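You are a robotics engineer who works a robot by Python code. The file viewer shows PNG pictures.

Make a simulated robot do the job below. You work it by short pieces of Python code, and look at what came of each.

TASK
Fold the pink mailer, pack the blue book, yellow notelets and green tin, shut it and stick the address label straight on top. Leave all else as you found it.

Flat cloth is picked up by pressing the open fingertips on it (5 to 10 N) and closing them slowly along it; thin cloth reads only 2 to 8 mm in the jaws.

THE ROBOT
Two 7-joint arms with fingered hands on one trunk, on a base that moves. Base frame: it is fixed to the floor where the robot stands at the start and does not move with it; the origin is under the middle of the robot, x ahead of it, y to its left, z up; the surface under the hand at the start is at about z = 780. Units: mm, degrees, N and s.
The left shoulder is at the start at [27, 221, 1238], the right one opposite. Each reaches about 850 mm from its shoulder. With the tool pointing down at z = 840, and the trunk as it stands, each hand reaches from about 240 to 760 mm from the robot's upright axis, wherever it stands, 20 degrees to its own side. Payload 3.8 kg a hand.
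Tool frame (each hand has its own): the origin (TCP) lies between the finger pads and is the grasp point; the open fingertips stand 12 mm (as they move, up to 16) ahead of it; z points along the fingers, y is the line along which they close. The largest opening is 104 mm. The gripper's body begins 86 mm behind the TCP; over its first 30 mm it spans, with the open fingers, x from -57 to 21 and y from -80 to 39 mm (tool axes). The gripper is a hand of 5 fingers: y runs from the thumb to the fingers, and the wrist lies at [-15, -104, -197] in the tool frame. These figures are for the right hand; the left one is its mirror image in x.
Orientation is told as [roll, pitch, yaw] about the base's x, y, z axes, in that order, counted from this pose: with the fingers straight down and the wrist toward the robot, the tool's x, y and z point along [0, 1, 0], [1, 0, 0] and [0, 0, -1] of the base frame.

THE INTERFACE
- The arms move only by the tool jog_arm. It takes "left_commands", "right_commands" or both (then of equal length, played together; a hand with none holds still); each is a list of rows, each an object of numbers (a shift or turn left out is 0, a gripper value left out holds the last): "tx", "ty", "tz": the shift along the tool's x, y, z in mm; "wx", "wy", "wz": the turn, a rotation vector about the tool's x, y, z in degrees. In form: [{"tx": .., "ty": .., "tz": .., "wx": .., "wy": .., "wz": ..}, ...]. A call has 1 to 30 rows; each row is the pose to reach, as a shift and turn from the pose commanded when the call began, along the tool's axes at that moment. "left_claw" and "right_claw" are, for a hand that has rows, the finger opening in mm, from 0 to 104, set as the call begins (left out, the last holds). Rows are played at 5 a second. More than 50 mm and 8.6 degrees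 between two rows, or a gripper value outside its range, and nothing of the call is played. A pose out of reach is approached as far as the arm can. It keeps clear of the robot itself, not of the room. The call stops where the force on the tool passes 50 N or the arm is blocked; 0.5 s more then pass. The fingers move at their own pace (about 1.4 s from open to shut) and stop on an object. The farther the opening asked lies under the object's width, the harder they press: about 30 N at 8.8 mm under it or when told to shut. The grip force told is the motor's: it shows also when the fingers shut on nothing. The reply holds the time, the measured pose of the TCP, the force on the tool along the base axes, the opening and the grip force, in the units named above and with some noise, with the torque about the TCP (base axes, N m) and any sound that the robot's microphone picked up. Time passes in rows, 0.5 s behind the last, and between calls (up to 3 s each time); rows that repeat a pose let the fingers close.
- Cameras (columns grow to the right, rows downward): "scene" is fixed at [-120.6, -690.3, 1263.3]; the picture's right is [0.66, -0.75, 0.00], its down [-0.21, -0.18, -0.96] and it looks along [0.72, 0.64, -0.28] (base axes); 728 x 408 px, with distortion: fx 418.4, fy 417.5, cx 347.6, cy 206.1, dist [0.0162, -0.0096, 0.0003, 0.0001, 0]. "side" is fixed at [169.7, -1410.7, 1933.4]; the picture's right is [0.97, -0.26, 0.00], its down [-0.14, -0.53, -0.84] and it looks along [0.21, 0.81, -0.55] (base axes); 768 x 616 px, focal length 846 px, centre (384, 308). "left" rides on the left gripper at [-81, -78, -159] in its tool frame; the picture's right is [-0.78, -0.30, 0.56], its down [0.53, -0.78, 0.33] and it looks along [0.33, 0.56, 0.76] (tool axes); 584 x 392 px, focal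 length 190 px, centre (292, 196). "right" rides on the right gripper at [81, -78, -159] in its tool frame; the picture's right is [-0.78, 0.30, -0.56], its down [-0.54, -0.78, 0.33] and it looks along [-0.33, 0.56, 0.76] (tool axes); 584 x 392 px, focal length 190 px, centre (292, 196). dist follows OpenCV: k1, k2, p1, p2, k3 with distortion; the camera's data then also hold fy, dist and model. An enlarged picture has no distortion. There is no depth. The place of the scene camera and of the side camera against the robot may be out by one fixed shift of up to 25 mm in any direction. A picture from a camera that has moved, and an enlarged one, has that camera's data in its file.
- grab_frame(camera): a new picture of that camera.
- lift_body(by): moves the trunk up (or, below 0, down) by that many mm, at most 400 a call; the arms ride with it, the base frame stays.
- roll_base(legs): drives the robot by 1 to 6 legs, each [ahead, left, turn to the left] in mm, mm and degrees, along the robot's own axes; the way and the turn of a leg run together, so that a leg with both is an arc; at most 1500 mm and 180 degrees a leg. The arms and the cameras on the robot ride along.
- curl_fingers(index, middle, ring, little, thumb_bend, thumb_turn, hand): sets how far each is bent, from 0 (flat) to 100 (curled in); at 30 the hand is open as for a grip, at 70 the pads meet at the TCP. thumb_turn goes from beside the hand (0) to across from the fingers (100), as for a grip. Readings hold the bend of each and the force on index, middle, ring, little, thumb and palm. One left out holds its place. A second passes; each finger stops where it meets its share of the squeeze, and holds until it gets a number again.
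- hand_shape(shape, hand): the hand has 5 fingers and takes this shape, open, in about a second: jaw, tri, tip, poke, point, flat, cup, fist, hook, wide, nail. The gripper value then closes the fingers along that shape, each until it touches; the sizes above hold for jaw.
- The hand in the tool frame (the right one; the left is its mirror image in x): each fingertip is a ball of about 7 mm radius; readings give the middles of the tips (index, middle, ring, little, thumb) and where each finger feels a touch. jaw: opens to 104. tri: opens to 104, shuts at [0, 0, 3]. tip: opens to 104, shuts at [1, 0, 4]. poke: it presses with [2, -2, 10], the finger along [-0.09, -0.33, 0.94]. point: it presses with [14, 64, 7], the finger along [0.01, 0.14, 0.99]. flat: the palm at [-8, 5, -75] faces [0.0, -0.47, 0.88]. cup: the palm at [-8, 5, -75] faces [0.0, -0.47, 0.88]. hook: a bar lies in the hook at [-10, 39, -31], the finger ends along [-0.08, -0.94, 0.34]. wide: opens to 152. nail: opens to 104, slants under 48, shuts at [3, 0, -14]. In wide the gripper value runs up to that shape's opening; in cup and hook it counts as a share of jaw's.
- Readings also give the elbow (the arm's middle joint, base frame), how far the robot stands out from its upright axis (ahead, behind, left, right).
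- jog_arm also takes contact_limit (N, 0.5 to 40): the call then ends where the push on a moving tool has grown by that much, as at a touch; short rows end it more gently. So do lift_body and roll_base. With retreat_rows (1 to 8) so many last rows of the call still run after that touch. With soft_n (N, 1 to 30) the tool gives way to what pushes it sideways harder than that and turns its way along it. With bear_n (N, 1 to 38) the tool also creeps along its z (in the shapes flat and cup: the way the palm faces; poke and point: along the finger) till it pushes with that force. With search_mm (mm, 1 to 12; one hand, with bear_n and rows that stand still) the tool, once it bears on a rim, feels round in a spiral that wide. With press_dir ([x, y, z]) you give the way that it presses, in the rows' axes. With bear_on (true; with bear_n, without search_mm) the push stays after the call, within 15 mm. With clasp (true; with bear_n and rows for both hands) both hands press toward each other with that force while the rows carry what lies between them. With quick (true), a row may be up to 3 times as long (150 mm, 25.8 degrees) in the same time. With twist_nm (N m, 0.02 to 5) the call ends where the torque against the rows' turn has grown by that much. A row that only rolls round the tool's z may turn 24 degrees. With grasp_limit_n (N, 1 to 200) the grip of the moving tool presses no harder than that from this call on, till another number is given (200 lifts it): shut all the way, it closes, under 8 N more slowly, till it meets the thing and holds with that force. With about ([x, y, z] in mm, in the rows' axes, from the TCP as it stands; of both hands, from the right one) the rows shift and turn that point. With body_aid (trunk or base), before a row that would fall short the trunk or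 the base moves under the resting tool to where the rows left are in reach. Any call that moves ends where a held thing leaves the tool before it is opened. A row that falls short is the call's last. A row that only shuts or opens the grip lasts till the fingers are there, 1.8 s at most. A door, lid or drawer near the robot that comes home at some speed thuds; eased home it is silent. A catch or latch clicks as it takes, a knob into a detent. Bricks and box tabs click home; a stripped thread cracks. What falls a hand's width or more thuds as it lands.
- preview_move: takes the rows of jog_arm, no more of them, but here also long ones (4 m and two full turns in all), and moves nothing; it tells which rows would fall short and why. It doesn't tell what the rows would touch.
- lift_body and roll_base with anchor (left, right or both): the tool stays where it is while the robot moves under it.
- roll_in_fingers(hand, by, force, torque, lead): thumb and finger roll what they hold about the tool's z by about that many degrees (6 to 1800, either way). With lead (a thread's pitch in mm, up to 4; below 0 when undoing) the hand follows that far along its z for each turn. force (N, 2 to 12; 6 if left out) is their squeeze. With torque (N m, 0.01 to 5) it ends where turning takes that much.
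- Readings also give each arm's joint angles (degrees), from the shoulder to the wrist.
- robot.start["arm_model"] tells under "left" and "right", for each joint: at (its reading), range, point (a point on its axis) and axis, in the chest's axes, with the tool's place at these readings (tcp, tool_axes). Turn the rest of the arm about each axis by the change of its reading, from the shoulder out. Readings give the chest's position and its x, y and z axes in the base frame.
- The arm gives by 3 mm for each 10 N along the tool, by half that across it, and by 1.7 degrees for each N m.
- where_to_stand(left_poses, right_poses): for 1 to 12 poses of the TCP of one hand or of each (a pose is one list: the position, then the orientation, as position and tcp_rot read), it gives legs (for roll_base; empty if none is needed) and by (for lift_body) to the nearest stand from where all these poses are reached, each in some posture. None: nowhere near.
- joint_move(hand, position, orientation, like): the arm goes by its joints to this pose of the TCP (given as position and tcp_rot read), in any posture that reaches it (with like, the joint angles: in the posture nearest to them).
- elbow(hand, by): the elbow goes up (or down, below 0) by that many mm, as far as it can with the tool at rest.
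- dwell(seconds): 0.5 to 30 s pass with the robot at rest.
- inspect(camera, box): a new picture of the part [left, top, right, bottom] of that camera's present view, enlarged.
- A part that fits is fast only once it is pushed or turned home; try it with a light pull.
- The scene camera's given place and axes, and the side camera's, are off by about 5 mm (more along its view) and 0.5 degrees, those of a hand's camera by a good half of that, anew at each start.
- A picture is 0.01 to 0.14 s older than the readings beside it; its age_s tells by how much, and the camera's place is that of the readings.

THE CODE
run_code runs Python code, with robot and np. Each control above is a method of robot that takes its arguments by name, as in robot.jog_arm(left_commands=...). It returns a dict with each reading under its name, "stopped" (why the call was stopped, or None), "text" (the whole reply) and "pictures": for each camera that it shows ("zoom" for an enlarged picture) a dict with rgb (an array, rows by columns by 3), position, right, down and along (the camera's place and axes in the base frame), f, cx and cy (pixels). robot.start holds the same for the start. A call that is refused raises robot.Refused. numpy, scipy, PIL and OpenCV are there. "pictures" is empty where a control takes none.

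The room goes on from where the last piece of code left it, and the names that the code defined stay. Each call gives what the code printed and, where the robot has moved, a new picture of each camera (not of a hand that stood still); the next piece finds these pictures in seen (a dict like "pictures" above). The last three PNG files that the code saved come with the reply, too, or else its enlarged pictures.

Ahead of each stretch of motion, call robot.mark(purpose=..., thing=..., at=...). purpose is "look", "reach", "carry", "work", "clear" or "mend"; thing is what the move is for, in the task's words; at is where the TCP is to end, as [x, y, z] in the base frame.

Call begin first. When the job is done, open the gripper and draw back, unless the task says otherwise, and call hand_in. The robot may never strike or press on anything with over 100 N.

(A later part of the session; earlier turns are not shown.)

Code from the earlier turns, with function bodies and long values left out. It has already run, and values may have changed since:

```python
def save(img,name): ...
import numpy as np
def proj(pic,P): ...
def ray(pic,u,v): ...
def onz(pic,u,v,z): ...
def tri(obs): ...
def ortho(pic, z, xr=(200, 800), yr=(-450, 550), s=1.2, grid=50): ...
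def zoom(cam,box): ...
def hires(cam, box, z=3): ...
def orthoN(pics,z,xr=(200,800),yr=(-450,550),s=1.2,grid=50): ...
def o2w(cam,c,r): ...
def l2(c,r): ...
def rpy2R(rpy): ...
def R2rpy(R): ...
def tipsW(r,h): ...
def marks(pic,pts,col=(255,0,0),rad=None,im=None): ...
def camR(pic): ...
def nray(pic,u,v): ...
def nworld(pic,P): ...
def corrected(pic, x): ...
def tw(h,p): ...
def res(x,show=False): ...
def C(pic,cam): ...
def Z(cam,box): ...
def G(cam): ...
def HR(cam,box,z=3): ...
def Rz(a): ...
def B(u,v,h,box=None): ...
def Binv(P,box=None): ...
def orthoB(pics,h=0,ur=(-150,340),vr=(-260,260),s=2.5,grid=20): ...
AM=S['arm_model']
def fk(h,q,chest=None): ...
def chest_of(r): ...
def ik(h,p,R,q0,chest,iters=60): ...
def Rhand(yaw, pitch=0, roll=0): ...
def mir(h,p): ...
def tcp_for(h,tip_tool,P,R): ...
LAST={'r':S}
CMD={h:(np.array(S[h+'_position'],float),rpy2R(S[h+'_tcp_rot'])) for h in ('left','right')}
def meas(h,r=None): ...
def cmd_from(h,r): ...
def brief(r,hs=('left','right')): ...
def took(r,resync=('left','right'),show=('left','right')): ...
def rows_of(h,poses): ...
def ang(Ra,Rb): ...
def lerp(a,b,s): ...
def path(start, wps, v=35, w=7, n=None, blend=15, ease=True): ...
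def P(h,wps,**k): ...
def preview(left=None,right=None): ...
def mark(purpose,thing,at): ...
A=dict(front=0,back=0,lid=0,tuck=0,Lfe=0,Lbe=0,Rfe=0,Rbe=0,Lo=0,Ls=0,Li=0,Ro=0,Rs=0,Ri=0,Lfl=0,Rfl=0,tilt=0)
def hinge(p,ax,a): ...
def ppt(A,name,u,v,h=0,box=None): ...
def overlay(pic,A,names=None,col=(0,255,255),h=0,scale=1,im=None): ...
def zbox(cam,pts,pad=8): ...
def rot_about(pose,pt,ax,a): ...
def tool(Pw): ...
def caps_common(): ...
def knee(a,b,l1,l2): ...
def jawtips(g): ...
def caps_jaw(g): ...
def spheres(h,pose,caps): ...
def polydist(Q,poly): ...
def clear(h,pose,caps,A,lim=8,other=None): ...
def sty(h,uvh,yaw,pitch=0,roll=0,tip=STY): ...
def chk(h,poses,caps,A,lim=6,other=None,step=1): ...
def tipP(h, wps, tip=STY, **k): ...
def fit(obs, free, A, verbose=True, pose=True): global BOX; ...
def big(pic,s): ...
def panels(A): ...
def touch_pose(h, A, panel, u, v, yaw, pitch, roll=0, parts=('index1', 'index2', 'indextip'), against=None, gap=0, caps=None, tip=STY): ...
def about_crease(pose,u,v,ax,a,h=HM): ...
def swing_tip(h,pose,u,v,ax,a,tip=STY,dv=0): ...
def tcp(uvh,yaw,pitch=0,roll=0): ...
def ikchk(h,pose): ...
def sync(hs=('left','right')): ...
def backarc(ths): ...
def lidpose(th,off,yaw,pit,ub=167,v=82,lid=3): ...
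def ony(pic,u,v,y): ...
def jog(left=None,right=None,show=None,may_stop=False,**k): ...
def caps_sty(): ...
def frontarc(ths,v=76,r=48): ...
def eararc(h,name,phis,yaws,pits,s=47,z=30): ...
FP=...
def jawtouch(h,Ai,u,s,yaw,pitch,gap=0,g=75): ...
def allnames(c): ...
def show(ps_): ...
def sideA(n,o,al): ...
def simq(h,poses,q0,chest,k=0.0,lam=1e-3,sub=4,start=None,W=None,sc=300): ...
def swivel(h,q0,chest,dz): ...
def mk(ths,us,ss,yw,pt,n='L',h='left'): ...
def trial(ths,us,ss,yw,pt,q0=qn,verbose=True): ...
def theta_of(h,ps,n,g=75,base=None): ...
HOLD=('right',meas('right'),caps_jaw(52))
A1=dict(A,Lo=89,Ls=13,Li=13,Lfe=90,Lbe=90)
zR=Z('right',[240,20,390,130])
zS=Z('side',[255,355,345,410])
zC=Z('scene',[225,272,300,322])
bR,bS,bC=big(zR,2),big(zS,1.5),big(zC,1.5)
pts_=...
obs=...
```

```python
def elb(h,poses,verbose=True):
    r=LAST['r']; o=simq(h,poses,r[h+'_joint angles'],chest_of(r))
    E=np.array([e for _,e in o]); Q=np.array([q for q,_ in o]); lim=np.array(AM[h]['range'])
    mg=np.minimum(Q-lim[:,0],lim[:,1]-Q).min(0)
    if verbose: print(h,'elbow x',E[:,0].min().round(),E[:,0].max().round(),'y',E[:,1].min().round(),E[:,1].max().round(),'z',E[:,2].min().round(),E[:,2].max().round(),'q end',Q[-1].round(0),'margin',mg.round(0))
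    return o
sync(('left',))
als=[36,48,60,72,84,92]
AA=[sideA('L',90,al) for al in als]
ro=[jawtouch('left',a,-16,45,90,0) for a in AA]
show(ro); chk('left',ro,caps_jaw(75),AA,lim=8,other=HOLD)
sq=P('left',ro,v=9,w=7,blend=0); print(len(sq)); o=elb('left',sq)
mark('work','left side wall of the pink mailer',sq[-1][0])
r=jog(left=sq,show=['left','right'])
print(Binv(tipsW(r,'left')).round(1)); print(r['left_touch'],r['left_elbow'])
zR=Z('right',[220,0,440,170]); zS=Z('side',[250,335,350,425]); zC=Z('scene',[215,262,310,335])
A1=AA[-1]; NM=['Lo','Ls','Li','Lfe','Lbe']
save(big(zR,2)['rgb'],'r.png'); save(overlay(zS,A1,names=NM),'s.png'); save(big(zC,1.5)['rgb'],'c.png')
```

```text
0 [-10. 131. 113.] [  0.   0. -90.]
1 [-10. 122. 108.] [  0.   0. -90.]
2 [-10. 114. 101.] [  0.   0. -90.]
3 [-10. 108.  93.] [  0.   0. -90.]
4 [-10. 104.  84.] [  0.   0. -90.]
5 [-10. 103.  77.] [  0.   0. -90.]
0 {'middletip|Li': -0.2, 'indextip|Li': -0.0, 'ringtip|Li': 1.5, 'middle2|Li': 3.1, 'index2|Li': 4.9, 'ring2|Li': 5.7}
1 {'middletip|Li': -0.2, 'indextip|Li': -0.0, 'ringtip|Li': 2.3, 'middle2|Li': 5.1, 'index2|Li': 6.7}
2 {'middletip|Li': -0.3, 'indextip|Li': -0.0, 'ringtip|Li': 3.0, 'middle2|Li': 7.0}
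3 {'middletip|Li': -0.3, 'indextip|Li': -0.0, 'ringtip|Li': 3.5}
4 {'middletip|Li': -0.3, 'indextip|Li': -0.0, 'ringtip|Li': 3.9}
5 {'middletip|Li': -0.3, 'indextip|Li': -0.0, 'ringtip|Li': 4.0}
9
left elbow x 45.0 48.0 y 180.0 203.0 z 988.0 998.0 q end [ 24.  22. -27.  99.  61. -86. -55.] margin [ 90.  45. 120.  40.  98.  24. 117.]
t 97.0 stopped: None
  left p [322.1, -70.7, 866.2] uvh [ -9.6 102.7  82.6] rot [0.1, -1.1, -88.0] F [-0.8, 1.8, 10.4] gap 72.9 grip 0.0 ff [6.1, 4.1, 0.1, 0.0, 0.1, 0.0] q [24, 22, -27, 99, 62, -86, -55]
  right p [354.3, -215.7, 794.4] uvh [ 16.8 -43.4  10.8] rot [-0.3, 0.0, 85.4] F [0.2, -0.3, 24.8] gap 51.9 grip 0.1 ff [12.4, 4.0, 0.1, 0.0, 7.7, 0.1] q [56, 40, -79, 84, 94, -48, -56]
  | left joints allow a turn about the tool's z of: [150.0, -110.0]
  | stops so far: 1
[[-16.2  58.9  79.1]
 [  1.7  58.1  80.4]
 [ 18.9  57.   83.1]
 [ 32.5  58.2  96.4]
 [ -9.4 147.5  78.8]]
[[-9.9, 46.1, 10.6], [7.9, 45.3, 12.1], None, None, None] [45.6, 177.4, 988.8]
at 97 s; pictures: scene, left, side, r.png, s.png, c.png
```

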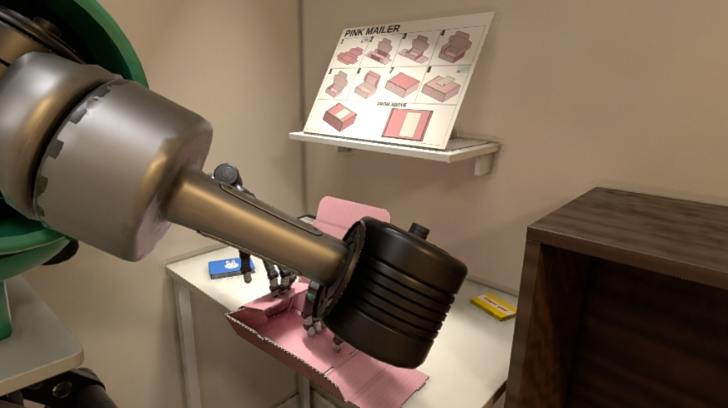

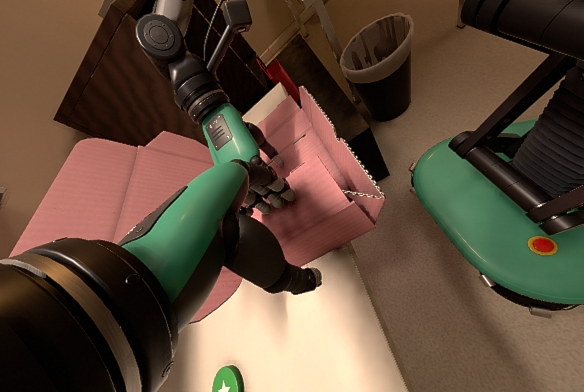

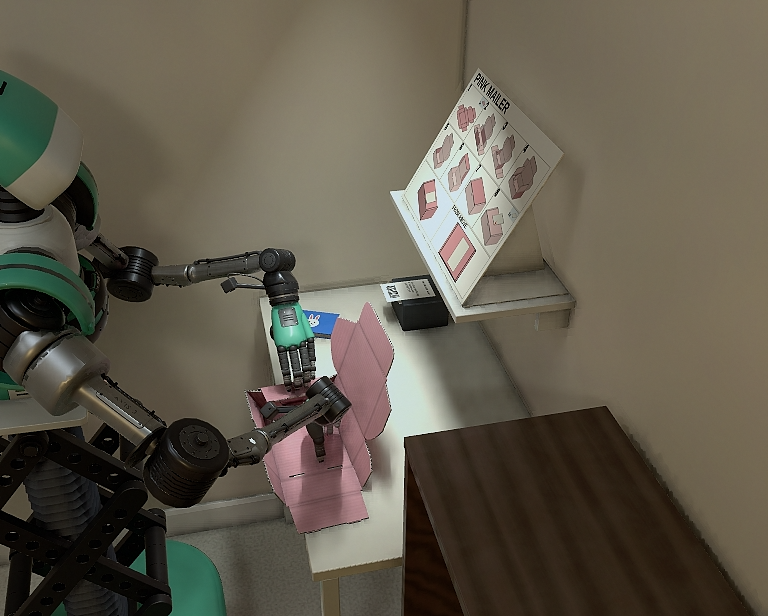

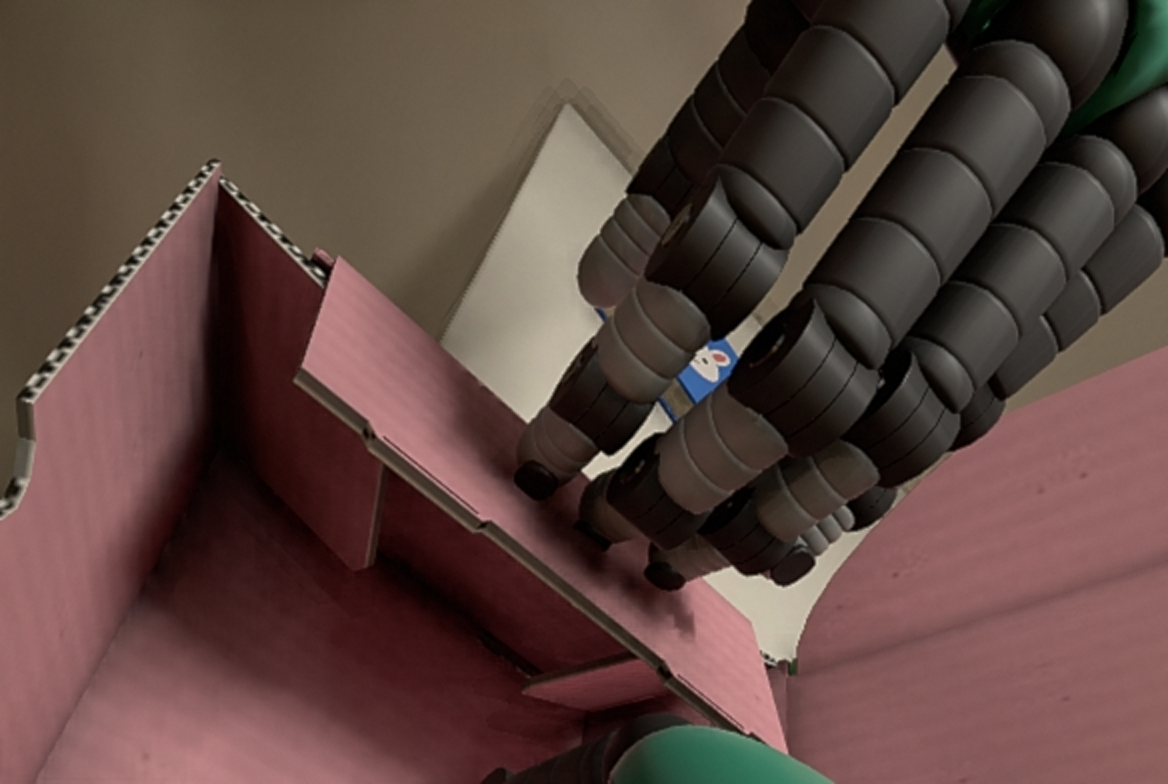

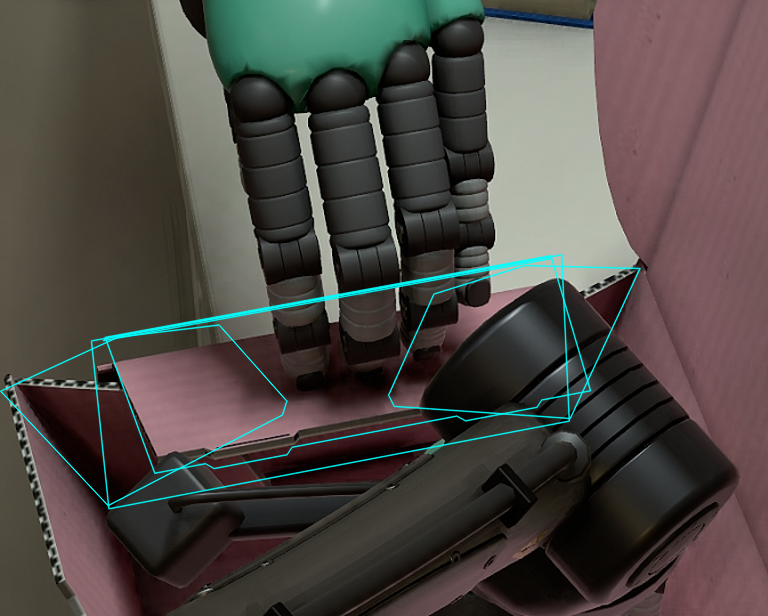

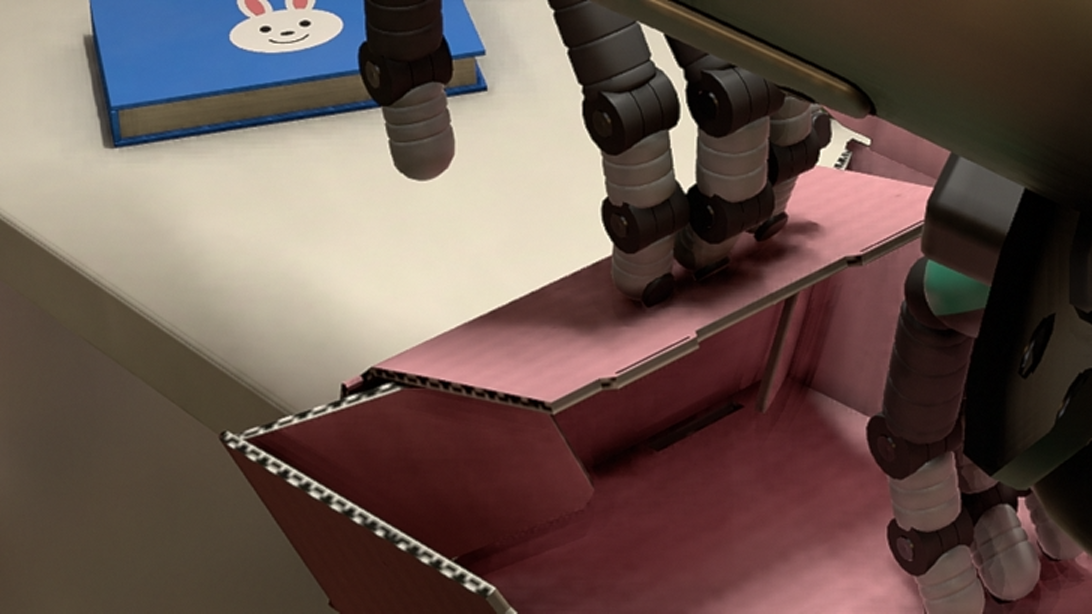

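```python
bR,bS,bC=big(zR,2),zS,big(zC,1.5)
obs=[(bR,296,381,'Li',-63.5,238.8,0),(bC,553,412,'Li',-63.5,238.8,0),(bS,159,465,'Li',-63.5,238.8,0),
 (bR,336,256,'Li',-66.7,177,-3),(bC,371,368,'Li',-66.7,177,-3),(bS,116,364,'Li',-66.7,177,-3),(bR,751,624,'Li',66.7,177,-3),
 (bR,318,249,'Lo',-70.5,171.5,-3),(bC,342,385,'Lo',-70.5,171.5,-3),(bS,97,366,'Lo',-70.5,171.5,-3),
 (bR,354,570,'Lfe',-72.5,166,0),(bC,586,508,'Lfe',-72.5,166,0),(bC,594,490,'Lfe',-76.5,170,0),
 (bR,531,696,'Lbe',72,166,0),(bC,764,411,'Lbe',72,166,0),
 (bR,219,163,'front',-132.3,105.3,0),(bC,231,433,'front',-132.3,105.3,0),(bS,12,375,'front',-132.3,105.3,0),(bR,33,404,'front',-132.3,10,0),
 (bC,852,142,'back',131.7,105.3,0),(bS,644,262,'back',131.7,105.3,0),(bR,219,448,'base',-69,105.3,0)]
A.update(Lo=104,Ls=30,Li=45,Lfe=120,Lbe=120)
fit(obs,['front','back','Lfe','Lbe','Lo','Ls','Li'],A)
NM=['Lo','Ls','Li','Lfe','Lbe','front','back','base']
save(overlay(bR,A,names=NM),'r.png'); save(overlay(bC,A,names=NM),'c.png')
for n,u,v in (('Lfe',-127.5,144),('Lfe',-114,170),('Lbe',127,144),('Lbe',114,169.5),('Li',0,177),('Li',0,238.8)): print(n,u,v,Binv(ppt(A,n,u,v)).round(1))
```

```text
c [ 335.8 -173.4] yaw 2.48 {'front': np.float64(65.0), 'back': np.float64(63.4), 'Lfe': np.float64(128.0), 'Lbe': np.float64(128.2), 'Lo': np.float64(101.4), 'Ls': np.float64(49.8), 'Li': np.float64(15.7)} err [0.2 1.1 0.2 0.4 0.5 1.1 1.2 0.9 0.7 0.3 0.7 0.2 0.3 0.9 0.8 0.6 0.4 0.3
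 1.4 0.4 0.5 2.2]
Lfe -127.5 144 [-66.9  80.3  64. ]
Lfe -114 170 [-42.6  64.3  60.4]
Lbe 127 144 [68.6 80.2 63.6]
Lbe 114 169.5 [44.8 64.4 60.9]
Li 0 177 [-0.  89.4 62.6]
Li 0 238.8 [-0.  29.2 76.6]
at 97 s; pictures: r.png, c.png
```

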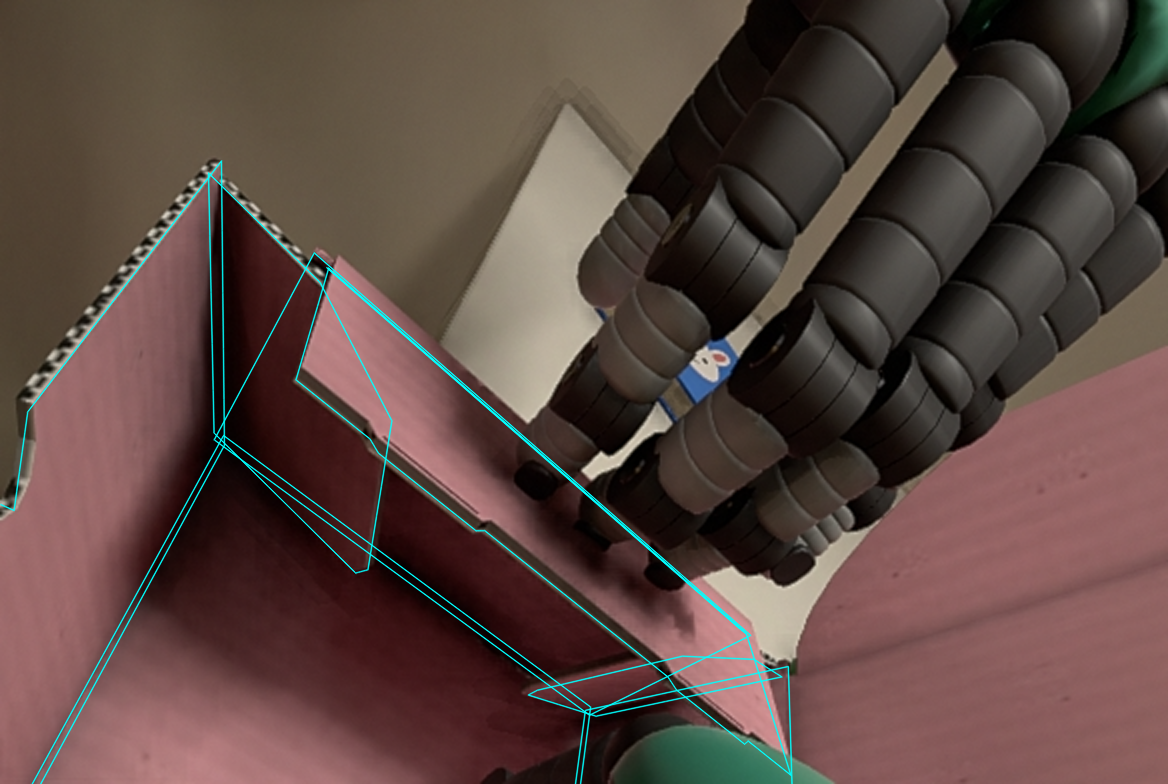

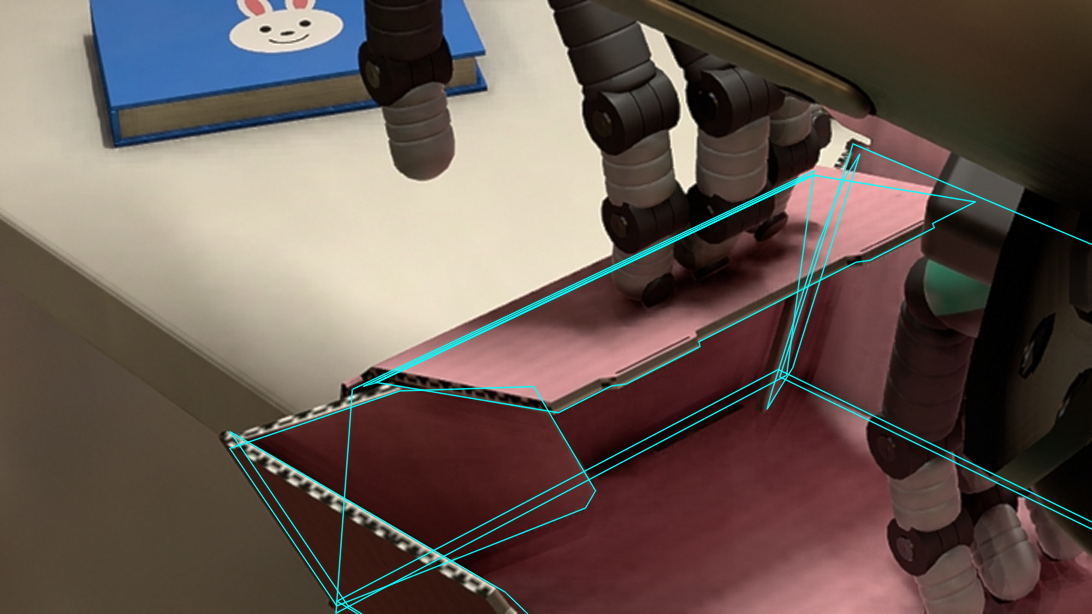

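```python
sync(('left',)); print(Binv(CMD['left'][0]).round(1))
AA=[dict(A,Lo=o,Ls=al*0.7,Li=al*0.3) for o,al in ((98,62),(93,56),(90,52))]
bo=[jawtouch('left',a,-16,s,90,0) for a,s in zip(AA,(34,37,40))]
show(bo)
sq=P('left',bo,v=9,w=7,blend=0); print(len(sq)); o=elb('left',sq)
mark('mend','left side wall of the pink mailer',sq[-1][0])
r=jog(left=sq,show=['left','right'])
print(Binv(tipsW(r,'left')).round(1)); print(r['left_touch'],r['left_elbow'])
zR=Z('right',[220,0,440,170]); zS=Z('side',[205,300,445,545]); zC=Z('scene',[215,262,310,335])
A1=dict(AA[-1],Lfe=105,Lbe=105)
bR,bC=big(zR,2),big(zC,1.5)
save(overlay(bR,A1,names=NM),'r.png'); save(overlay(zS,A1),'s.png'); save(overlay(bC,A1,names=NM),'c.png')
```

```text
[-10.  102.8  77.6]
0 [-10. 110.  89.] [  0.   0. -90.]
1 [-10. 117.  97.] [  0.   0. -90.]
2 [-10. 122. 102.] [  0.   0. -90.]
6
left elbow x 46.0 46.0 y 181.0 192.0 z 989.0 994.0 q end [ 25.  25. -25. 102.  63. -89. -53.] margin [ 90.  45. 120.  42. 101.  26. 118.]
t 98.7 stopped: None
  left p [319.3, -50.9, 886.0] uvh [-11.2 123.1 102.4] rot [-0.1, -0.3, -87.8] F [-0.8, 1.1, 1.0] gap 73.8 grip 0.0 ff [1.2, 0.0, 0.1, 0.0, 0.0, 0.0] q [24, 25, -25, 102, 64, -89, -54]
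  right p [354.5, -214.5, 795.2] uvh [ 16.9 -41.9  11.6] rot [-0.4, 0.1, 85.6] F [1.1, 2.9, 23.8] gap 52.4 grip 0.0 ff [2.1, 12.6, 0.0, 0.0, 9.4, 0.0] q [56, 40, -79, 85, 94, -48, -55]
  | left joints allow a turn about the tool's z of: [150.0, -140.0]
  | stops so far: 1
[[-17.8  79.3  98.3]
 [ -0.2  78.4  99.1]
 [ 17.3  77.4 102.2]
 [ 30.9  78.4 115.5]
 [-11.  167.9  99.3]]
[[-10.5, 46.8, 10.9], None, None, None, None] [49.6, 195.4, 994.7]
at 99 s; pictures: scene, left, side, r.png, s.png, c.png
```

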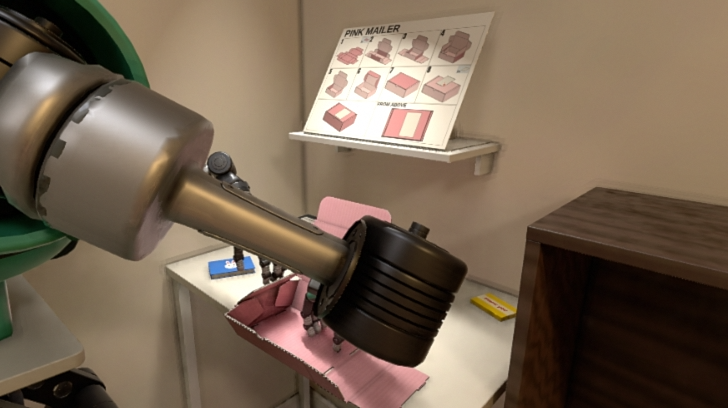

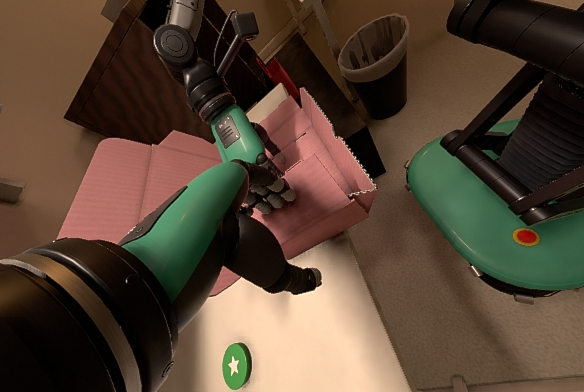

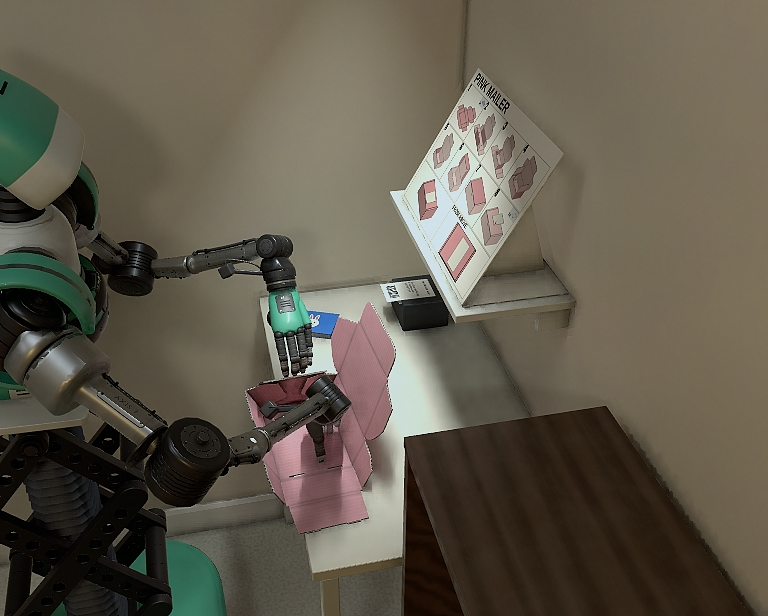

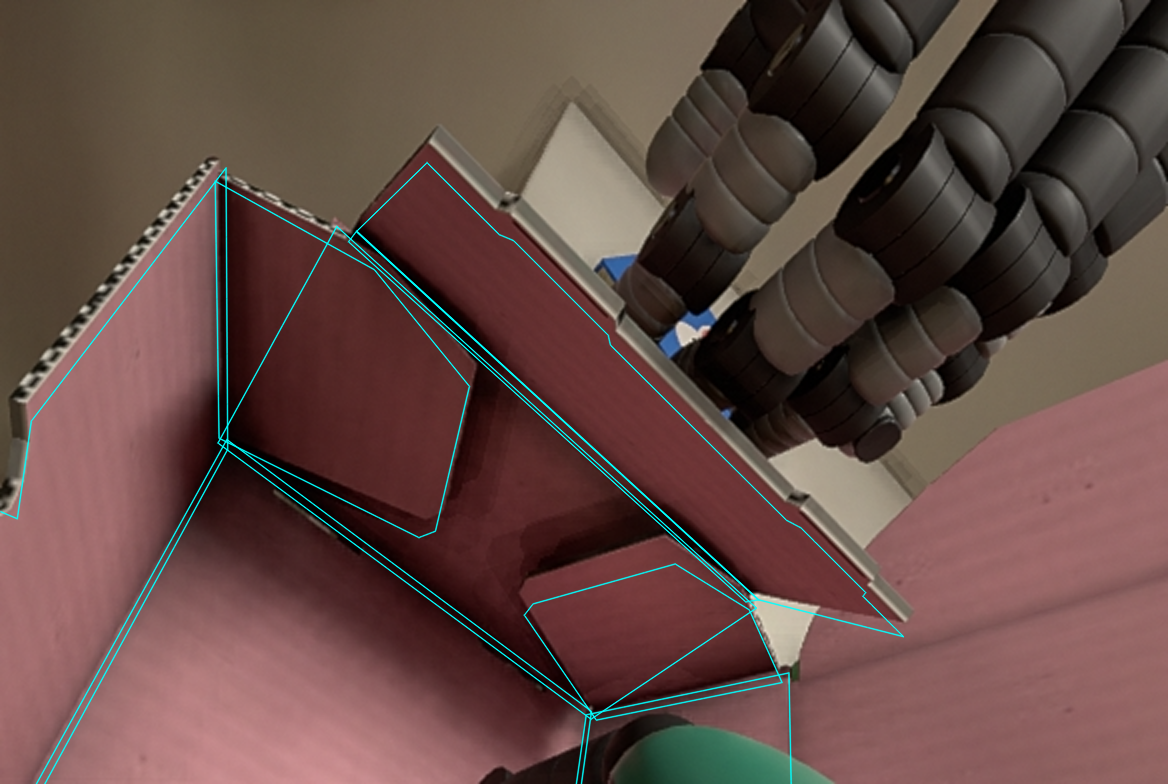

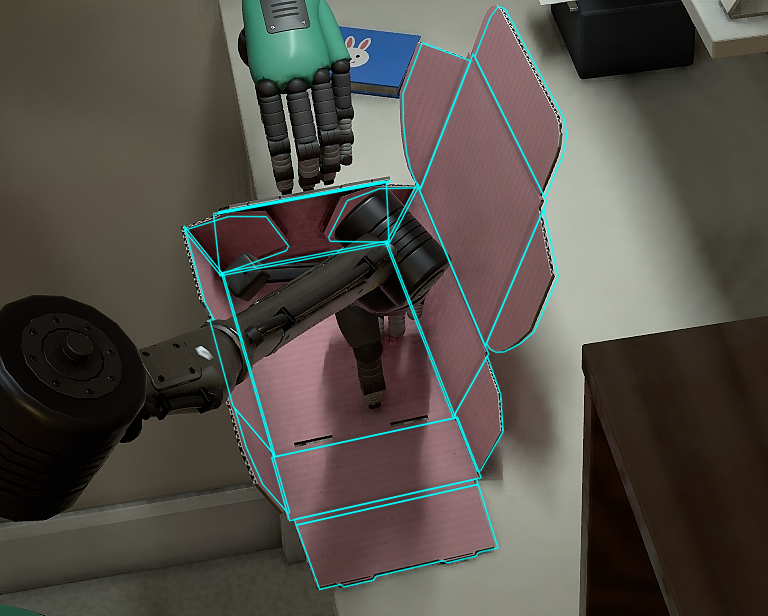

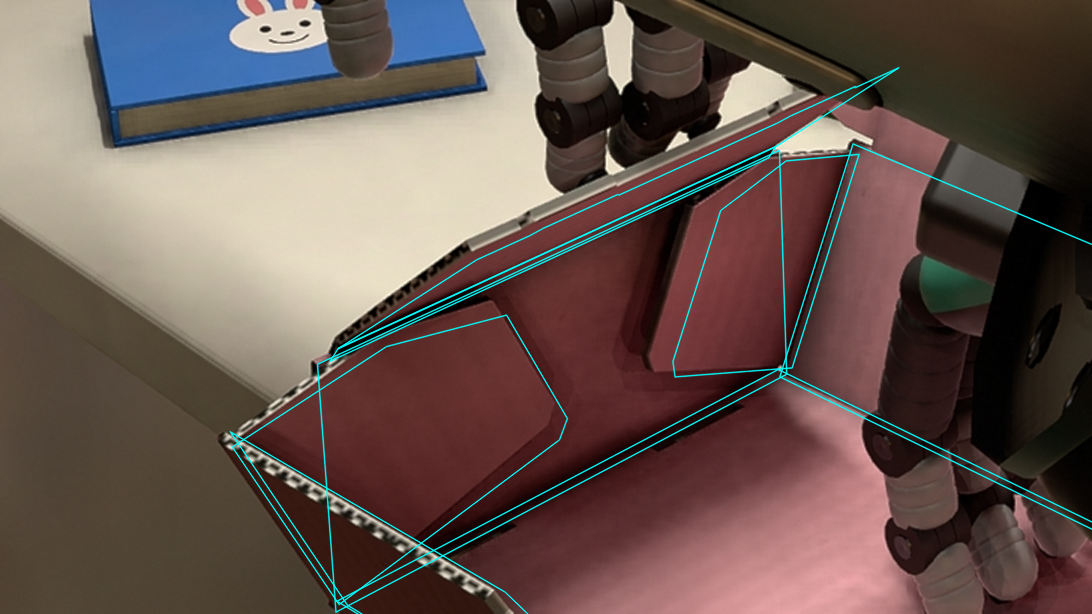

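```python
obs=[(bR,430,142,'Li',-63.5,238.8,0),(bC,471,249,'Li',-63.5,238.8,0),(bR,905,621,'Li',63.5,238.8,0),
 (bR,333,222,'Lo',-70.5,171.5,-3),(bC,312,362,'Lo',-70.5,171.5,-3),
 (bR,426,520,'Lfe',-72.5,166,0),(bR,476,365,'Lfe',-114,170,0),(bC,493,301,'Lfe',-114,170,0),(bC,552,403,'Lfe',-76.5,170,0),
 (bR,519,590,'Lbe',72,166,0),(bC,653,371,'Lbe',72,166,0),(bC,691,205,'Lbe',114,169.5,0),(bR,664,536,'Lbe',114,169.5,0),
 (bR,217,160,'front',-132.3,105.3,0),(bC,228,435,'front',-132.3,105.3,0),(bR,26,398,'front',-132.3,10,0),
 (bC,852,143,'back',131.7,105.3,0),(bR,219,446,'base',-69,105.3,0),(zS,316,587,'Ri',-63.5,-238.8,0),(zS,494,546,'Ri',63.5,-238.8,0),
 (zS,419,43,'Lfl',241,150.5,0),(zS,552,276,'Rfl',241,-150.5,0),(zS,540,203,'lid',266,-96.5,0)]
A.update(A1); fit(obs,['front','back','Lfe','Lbe','Lo','Ls','Li','lid','Lfl'],A)
print(Binv(ppt(A,'tuck',322.5,0)).round(1),Binv(ppt(A,'tuck',295,0)).round(1))
sync()
def lidhook(th,ld,s=296,yaw=5,pitch=5,gap=0,g=60,v=-15):
    a=dict(A,back=th,lid=ld,tuck=max(0,(ld-A['lid'])*0.3))
    return touch_pose('right',a,'tuck',s,v,yaw,pitch,parts=FP,gap=gap,caps=caps_jaw(g),tip=jawtips(g)[0]),a
h0,_=lidhook(A['back'],A['lid'],gap=10,pitch=8)
w=[tcp((15,-45,55),76,0),tcp((45,-40,205),36,0),tcp((118,-28,272),10,4),(h0[0]+[12,0,42],h0[1]),h0]
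up=P('right',w,v=42,w=8,blend=25); show(up)
LH=('left',meas('left'),caps_jaw(75))
chk('right',up,caps_jaw(60),A,lim=10,other=LH); o=elb('right',up)
pl_=[lidhook(t,l,pitch=p) for t,l,p in ((65,6,8),(70,8,5),(76,10,1),(81,12,-3),(85,14,-6))]
show([x for x,_ in pl_]); chk('right',[x for x,_ in pl_],caps_jaw(60),[a for _,a in pl_],lim=6,other=LH)
for _,a in pl_: print(clear('left',meas('left'),caps_jaw(75),a,lim=8))
r=preview(right=up+[x for x,_ in pl_])
```

```text
c [ 334.7 -173.3] yaw 2.22 {'front': np.float64(64.4), 'back': np.float64(64.3), 'Lfe': np.float64(99.6), 'Lbe': np.float64(98.5), 'Lo': np.float64(92.1), 'Ls': np.float64(-3.5), 'Li': np.float64(52.6), 'lid': np.float64(6.3), 'Lfl': np.float64(22.5)} err [0.2 1.  1.  0.5 0.3 0.3 0.4 1.1 0.5 0.9 1.2 0.1 1.1 0.8 1.  2.2 0.9 1.6
 1.4 1.7 0.5 0.6 1.1]
[158.1  -0.  235.5] [149.   -0.  209.5]
0 [ 15. -47.  19.] [-0.  1. 81.]
1 [ 17. -45.  59.] [-0.  0. 74.]
2 [ 22. -44.  90.] [ 0.  0. 67.]
3 [ 28. -43. 120.] [ 0.  0. 59.]
4 [ 34. -42. 149.] [ 0.  0. 51.]
5 [ 40. -41. 178.] [ 0.  0. 43.]
6 [ 49. -39. 205.] [ 0.  0. 35.]
7 [ 68. -36. 226.] [ 0.  1. 28.]
8 [ 90. -33. 246.] [ 0.  2. 20.]
9 [112. -29. 264.] [ 0.  4. 12.]
10 [140. -25. 255.] [0. 7. 6.]
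11 [137. -24. 227.] [0. 8. 5.]
12 [133. -24. 213.] [0. 8. 5.]
0 {'middletip|base': 7.0, 'indextip|base': 7.3, 'thumbtip|base': 8.0}
11 {'index2|tuck': 9.0, 'indextip|tuck': 9.1}
12 {'index2|tuck': 9.9}
right elbow x 115.0 195.0 y -565.0 -470.0 z 1100.0 1192.0 q end [ 78.  29. -75.  87.  54. -78.  50.] margin [ 88.  51.  68.  32.  72.  34. 122.]
0 [122. -24. 217.] [0. 8. 5.]
1 [ 97. -24. 224.] [0. 5. 5.]
2 [ 67. -24. 227.] [-0.  1.  5.]
3 [ 41. -24. 227.] [ 0. -3.  5.]
4 [ 19. -24. 225.] [ 0. -6.  5.]
0 {'index2|tuck': -0.1, 'indextip|tuck': 0.0, 'little2|tuck': 0.5, 'littletip|tuck': 0.6, 'middletip|tuck': 1.5, 'ringtip|tuck': 2.9}
1 {'indextip|tuck': 0.0, 'index2|tuck': 0.8, 'middletip|tuck': 1.5, 'littletip|tuck': 2.1, 'little2|tuck': 2.7, 'ringtip|tuck': 3.4}
2 {'indextip|tuck': 0.0, 'middletip|tuck': 1.5, 'index2|tuck': 1.6, 'littletip|tuck': 3.7, 'ringtip|tuck': 3.7, 'little2|tuck': 4.9}
3 {'indextip|tuck': 0.0, 'middletip|tuck': 1.5, 'index2|tuck': 2.3, 'ringtip|tuck': 4.0, 'littletip|tuck': 4.8, 'middle2|tuck': 5.7}
4 {'indextip|tuck': 0.0, 'middletip|tuck': 1.4, 'index2|tuck': 2.9, 'ringtip|tuck': 4.2, 'littletip|tuck': 5.9}
{('middletip', 'Li'): -1.7, ('indextip', 'Li'): -1.5, ('ringtip', 'Li'): 1.0, ('middle2', 'Li'): 4.2, ('index2', 'Li'): 5.7, ('ring2', 'Li'): 7.6}
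{('middletip', 'Li'): -1.7, ('indextip', 'Li'): -1.5, ('ringtip', 'Li'): 1.0, ('middle2', 'Li'): 4.2, ('index2', 'Li'): 5.7, ('ring2', 'Li'): 7.6}
{('middletip', 'Li'): -1.7, ('indextip', 'Li'): -1.5, ('ringtip', 'Li'): 1.0, ('middle2', 'Li'): 4.2, ('index2', 'Li'): 5.7, ('ring2', 'Li'): 7.6}
{('middletip', 'Li'): -1.7, ('indextip', 'Li'): -1.5, ('ringtip', 'Li'): 1.0, ('middle2', 'Li'): 4.2, ('index2', 'Li'): 5.7, ('ring2', 'Li'): 7.6}
{('middletip', 'Li'): -1.7, ('indextip', 'Li'): -1.5, ('ringtip', 'Li'): 1.0, ('palm', 'Lfl'): 2.1, ('middle2', 'Li'): 4.2, ('little1', 'Lfl'): 5.1, ('index2', 'Li'): 5.7, ('ring2', 'Li'): 7.6}
preview: every row is in reach
right fingertips at the last pose, as now bent (base frame): [[386.0, -187.0, 1007.0], [389.0, -203.0, 1008.0], [392.0, -219.0, 1012.0], [395.0, -234.0, 1024.0], [322.0, -201.0, 1002.0]]
at 99 s; pictures: scene, side
```

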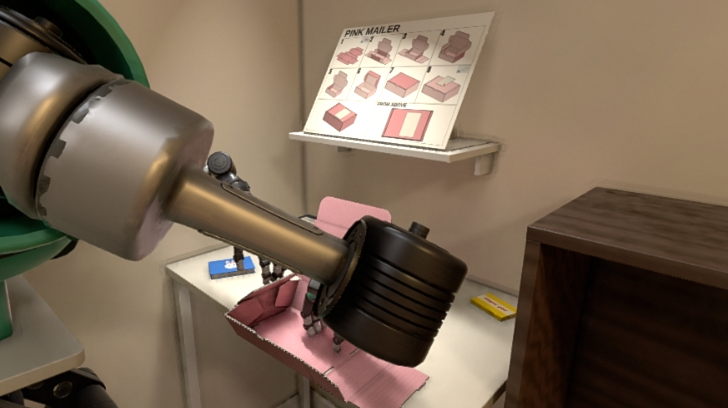

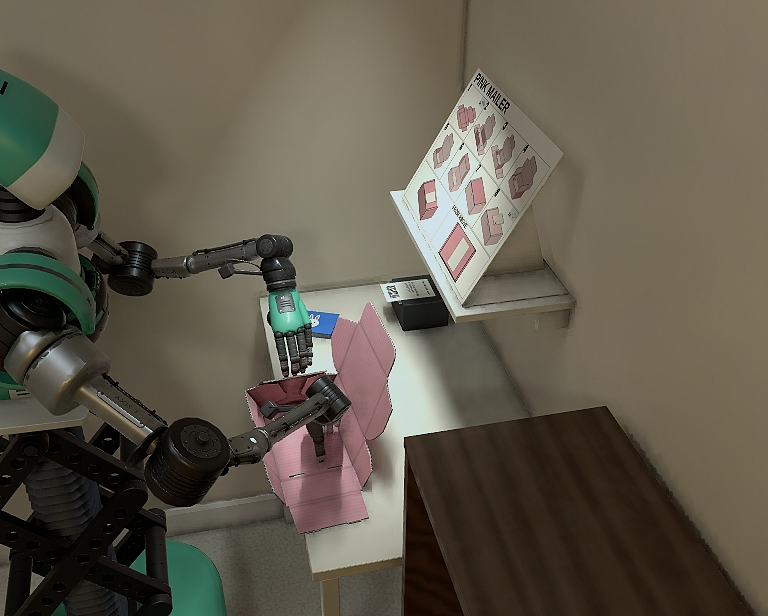

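```python
h0,_=lidhook(A['back'],A['lid'],gap=10,pitch=8,v=10)
w=[tcp((15,-47,55),76,0),tcp((45,-32,205),36,0),tcp((118,-5,274),10,4),(h0[0]+[12,0,42],h0[1]),h0]
up=P('right',w,v=40,w=8,blend=25)
pl_=[lidhook(t,l,pitch=p,v=10) for t,l,p in ((65,6,8),(70,8,5),(76,10,1),(81,12,-3),(85,14,-6))]
pull=path(h0,[x for x,_ in pl_],v=18,w=6,blend=0)
chk('right',up,caps_jaw(60),A,lim=8,other=LH); chk('right',pull,caps_jaw(60),dict(A,back=40),lim=-5,other=LH); o=elb('right',up+pull); print(len(up),len(pull))
mark('work','back wall of the pink mailer',pull[-1][0])
r=jog(right=up+pull,right_claw=60,show=['left','right'])
zS=Z('side',[205,300,445,545]); zC=Z('scene',[200,170,440,408]); pR=G('right')
A1=pl_[-1][1]
save(overlay(pR,A1,scale=2),'r.png'); save(overlay(zS,A1),'s.png'); save(overlay(big(zC,1.5),A1),'c.png')
```

```text
0 {'middletip|base': 6.3, 'indextip|base': 6.6, 'thumbtip|base': 7.3}
right elbow x 115.0 202.0 y -563.0 -451.0 z 1100.0 1191.0 q end [ 74.  39. -79. 124.  35. -85.  74.] margin [88. 47. 68. 20. 72. 30. 98.]
13 8
t 103.5 stopped: None
  left p [322.7, -51.5, 885.1] uvh [ -7.3 122.2 101.5] rot [-0.2, -0.3, -87.8] F [-1.6, 0.1, 2.5] gap 74.2 grip 0.0 ff [1.8, 0.1, 0.0, 0.1, 0.0, 0.2] q [24, 25, -25, 102, 64, -89, -54]
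  right p [355.4, -171.7, 1008.7] uvh [ 20.7   0.8 225.1] rot [0.0, -5.8, 7.2] F [1.4, -0.7, -0.6] gap 60.6 grip 0.1 ff [0.8, 0.0, 0.0, 0.1, 0.0, 0.0] q [73, 39, -78, 124, 35, -86, 74]
  | right joints allow a turn about the tool's z of: [100.0, -230.0]
  | stops so far: 1
at 104 s; pictures: scene, right, side, r.png, s.png, c.png
```

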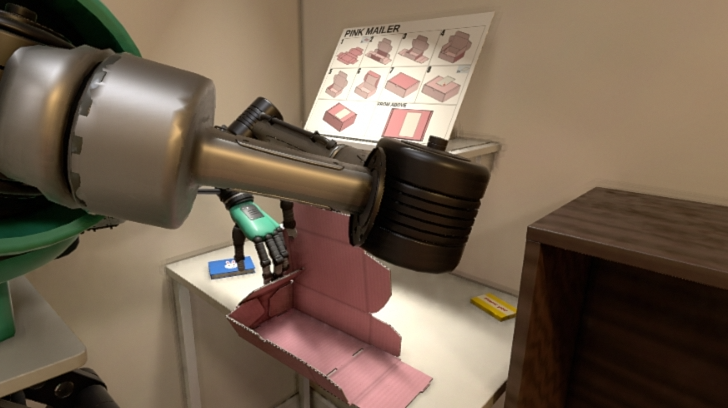

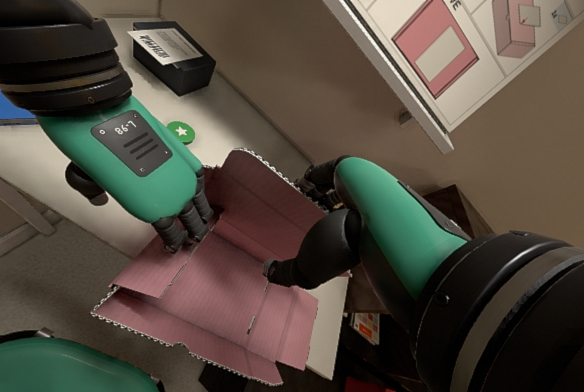

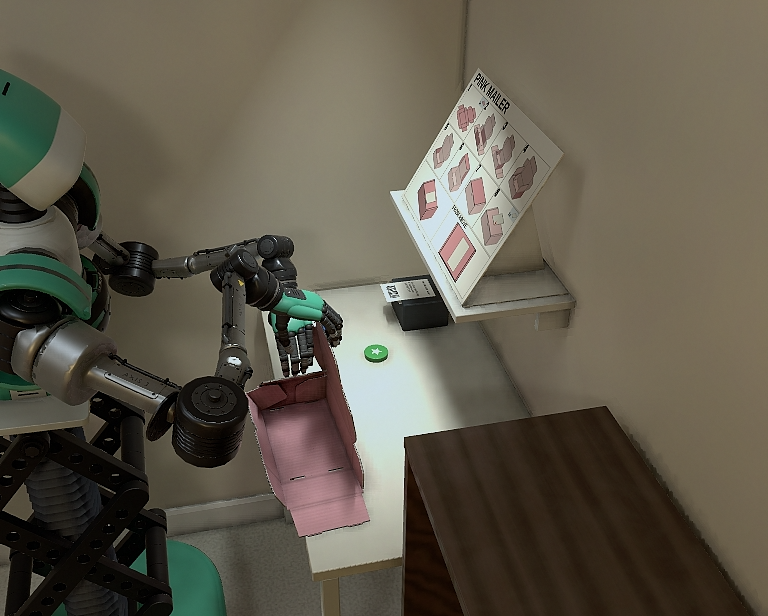

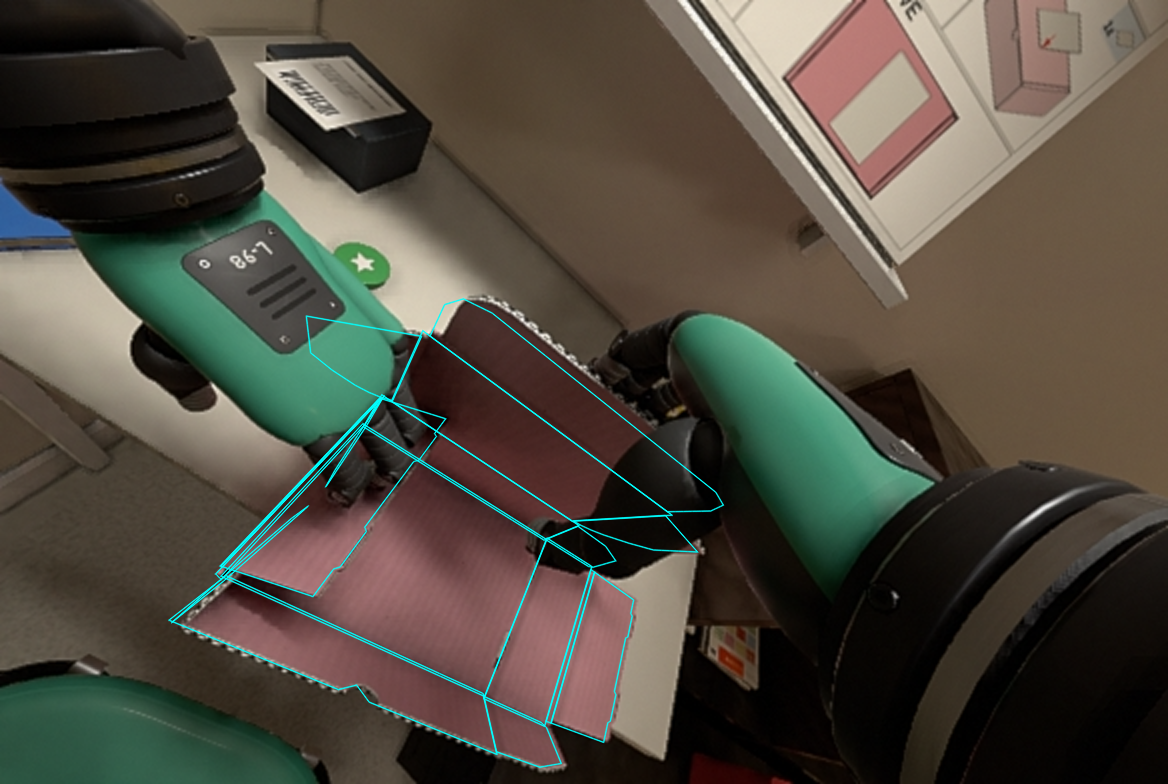

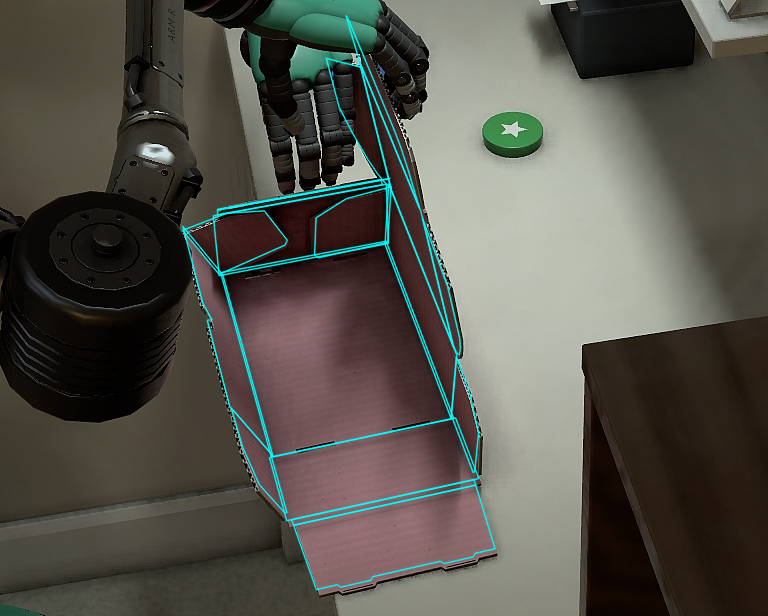

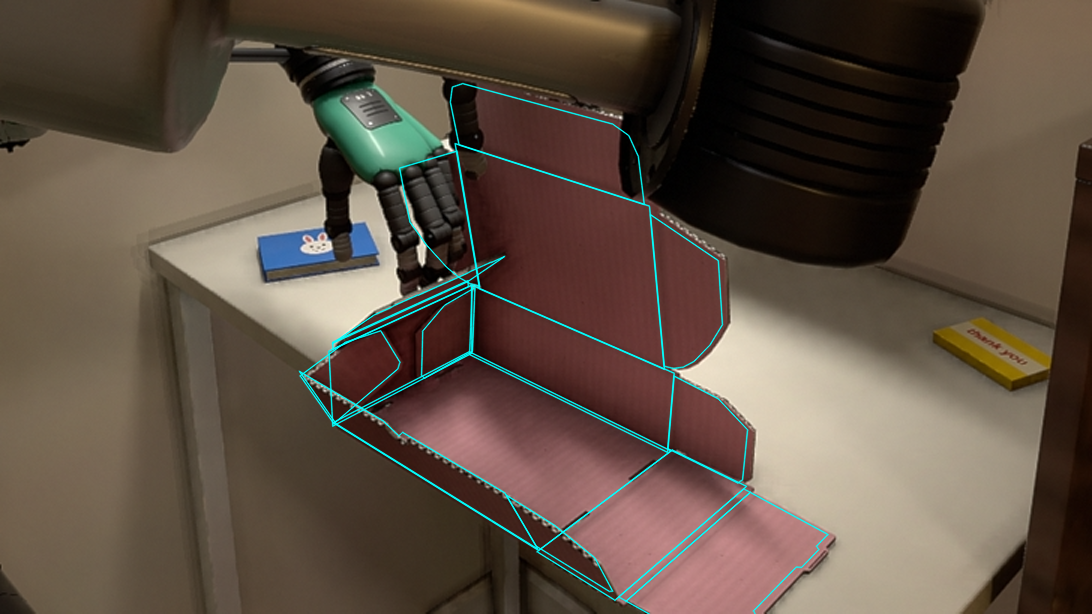

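```python
zS=Z('side',[250,355,350,435]); zC=Z('scene',[220,262,320,337]); zR=Z('right',[70,170,290,350]); zL=Z('left',[250,130,420,270])
bC=big(zC,1.5); bR=big(zR,2); bS=big(zS,1.5)
save(bS['rgb'],'s.png'); save(bC['rgb'],'c.png'); save(bR['rgb'],'r.png')
```

```text
at 104 s; pictures: s.png, c.png, r.png
```

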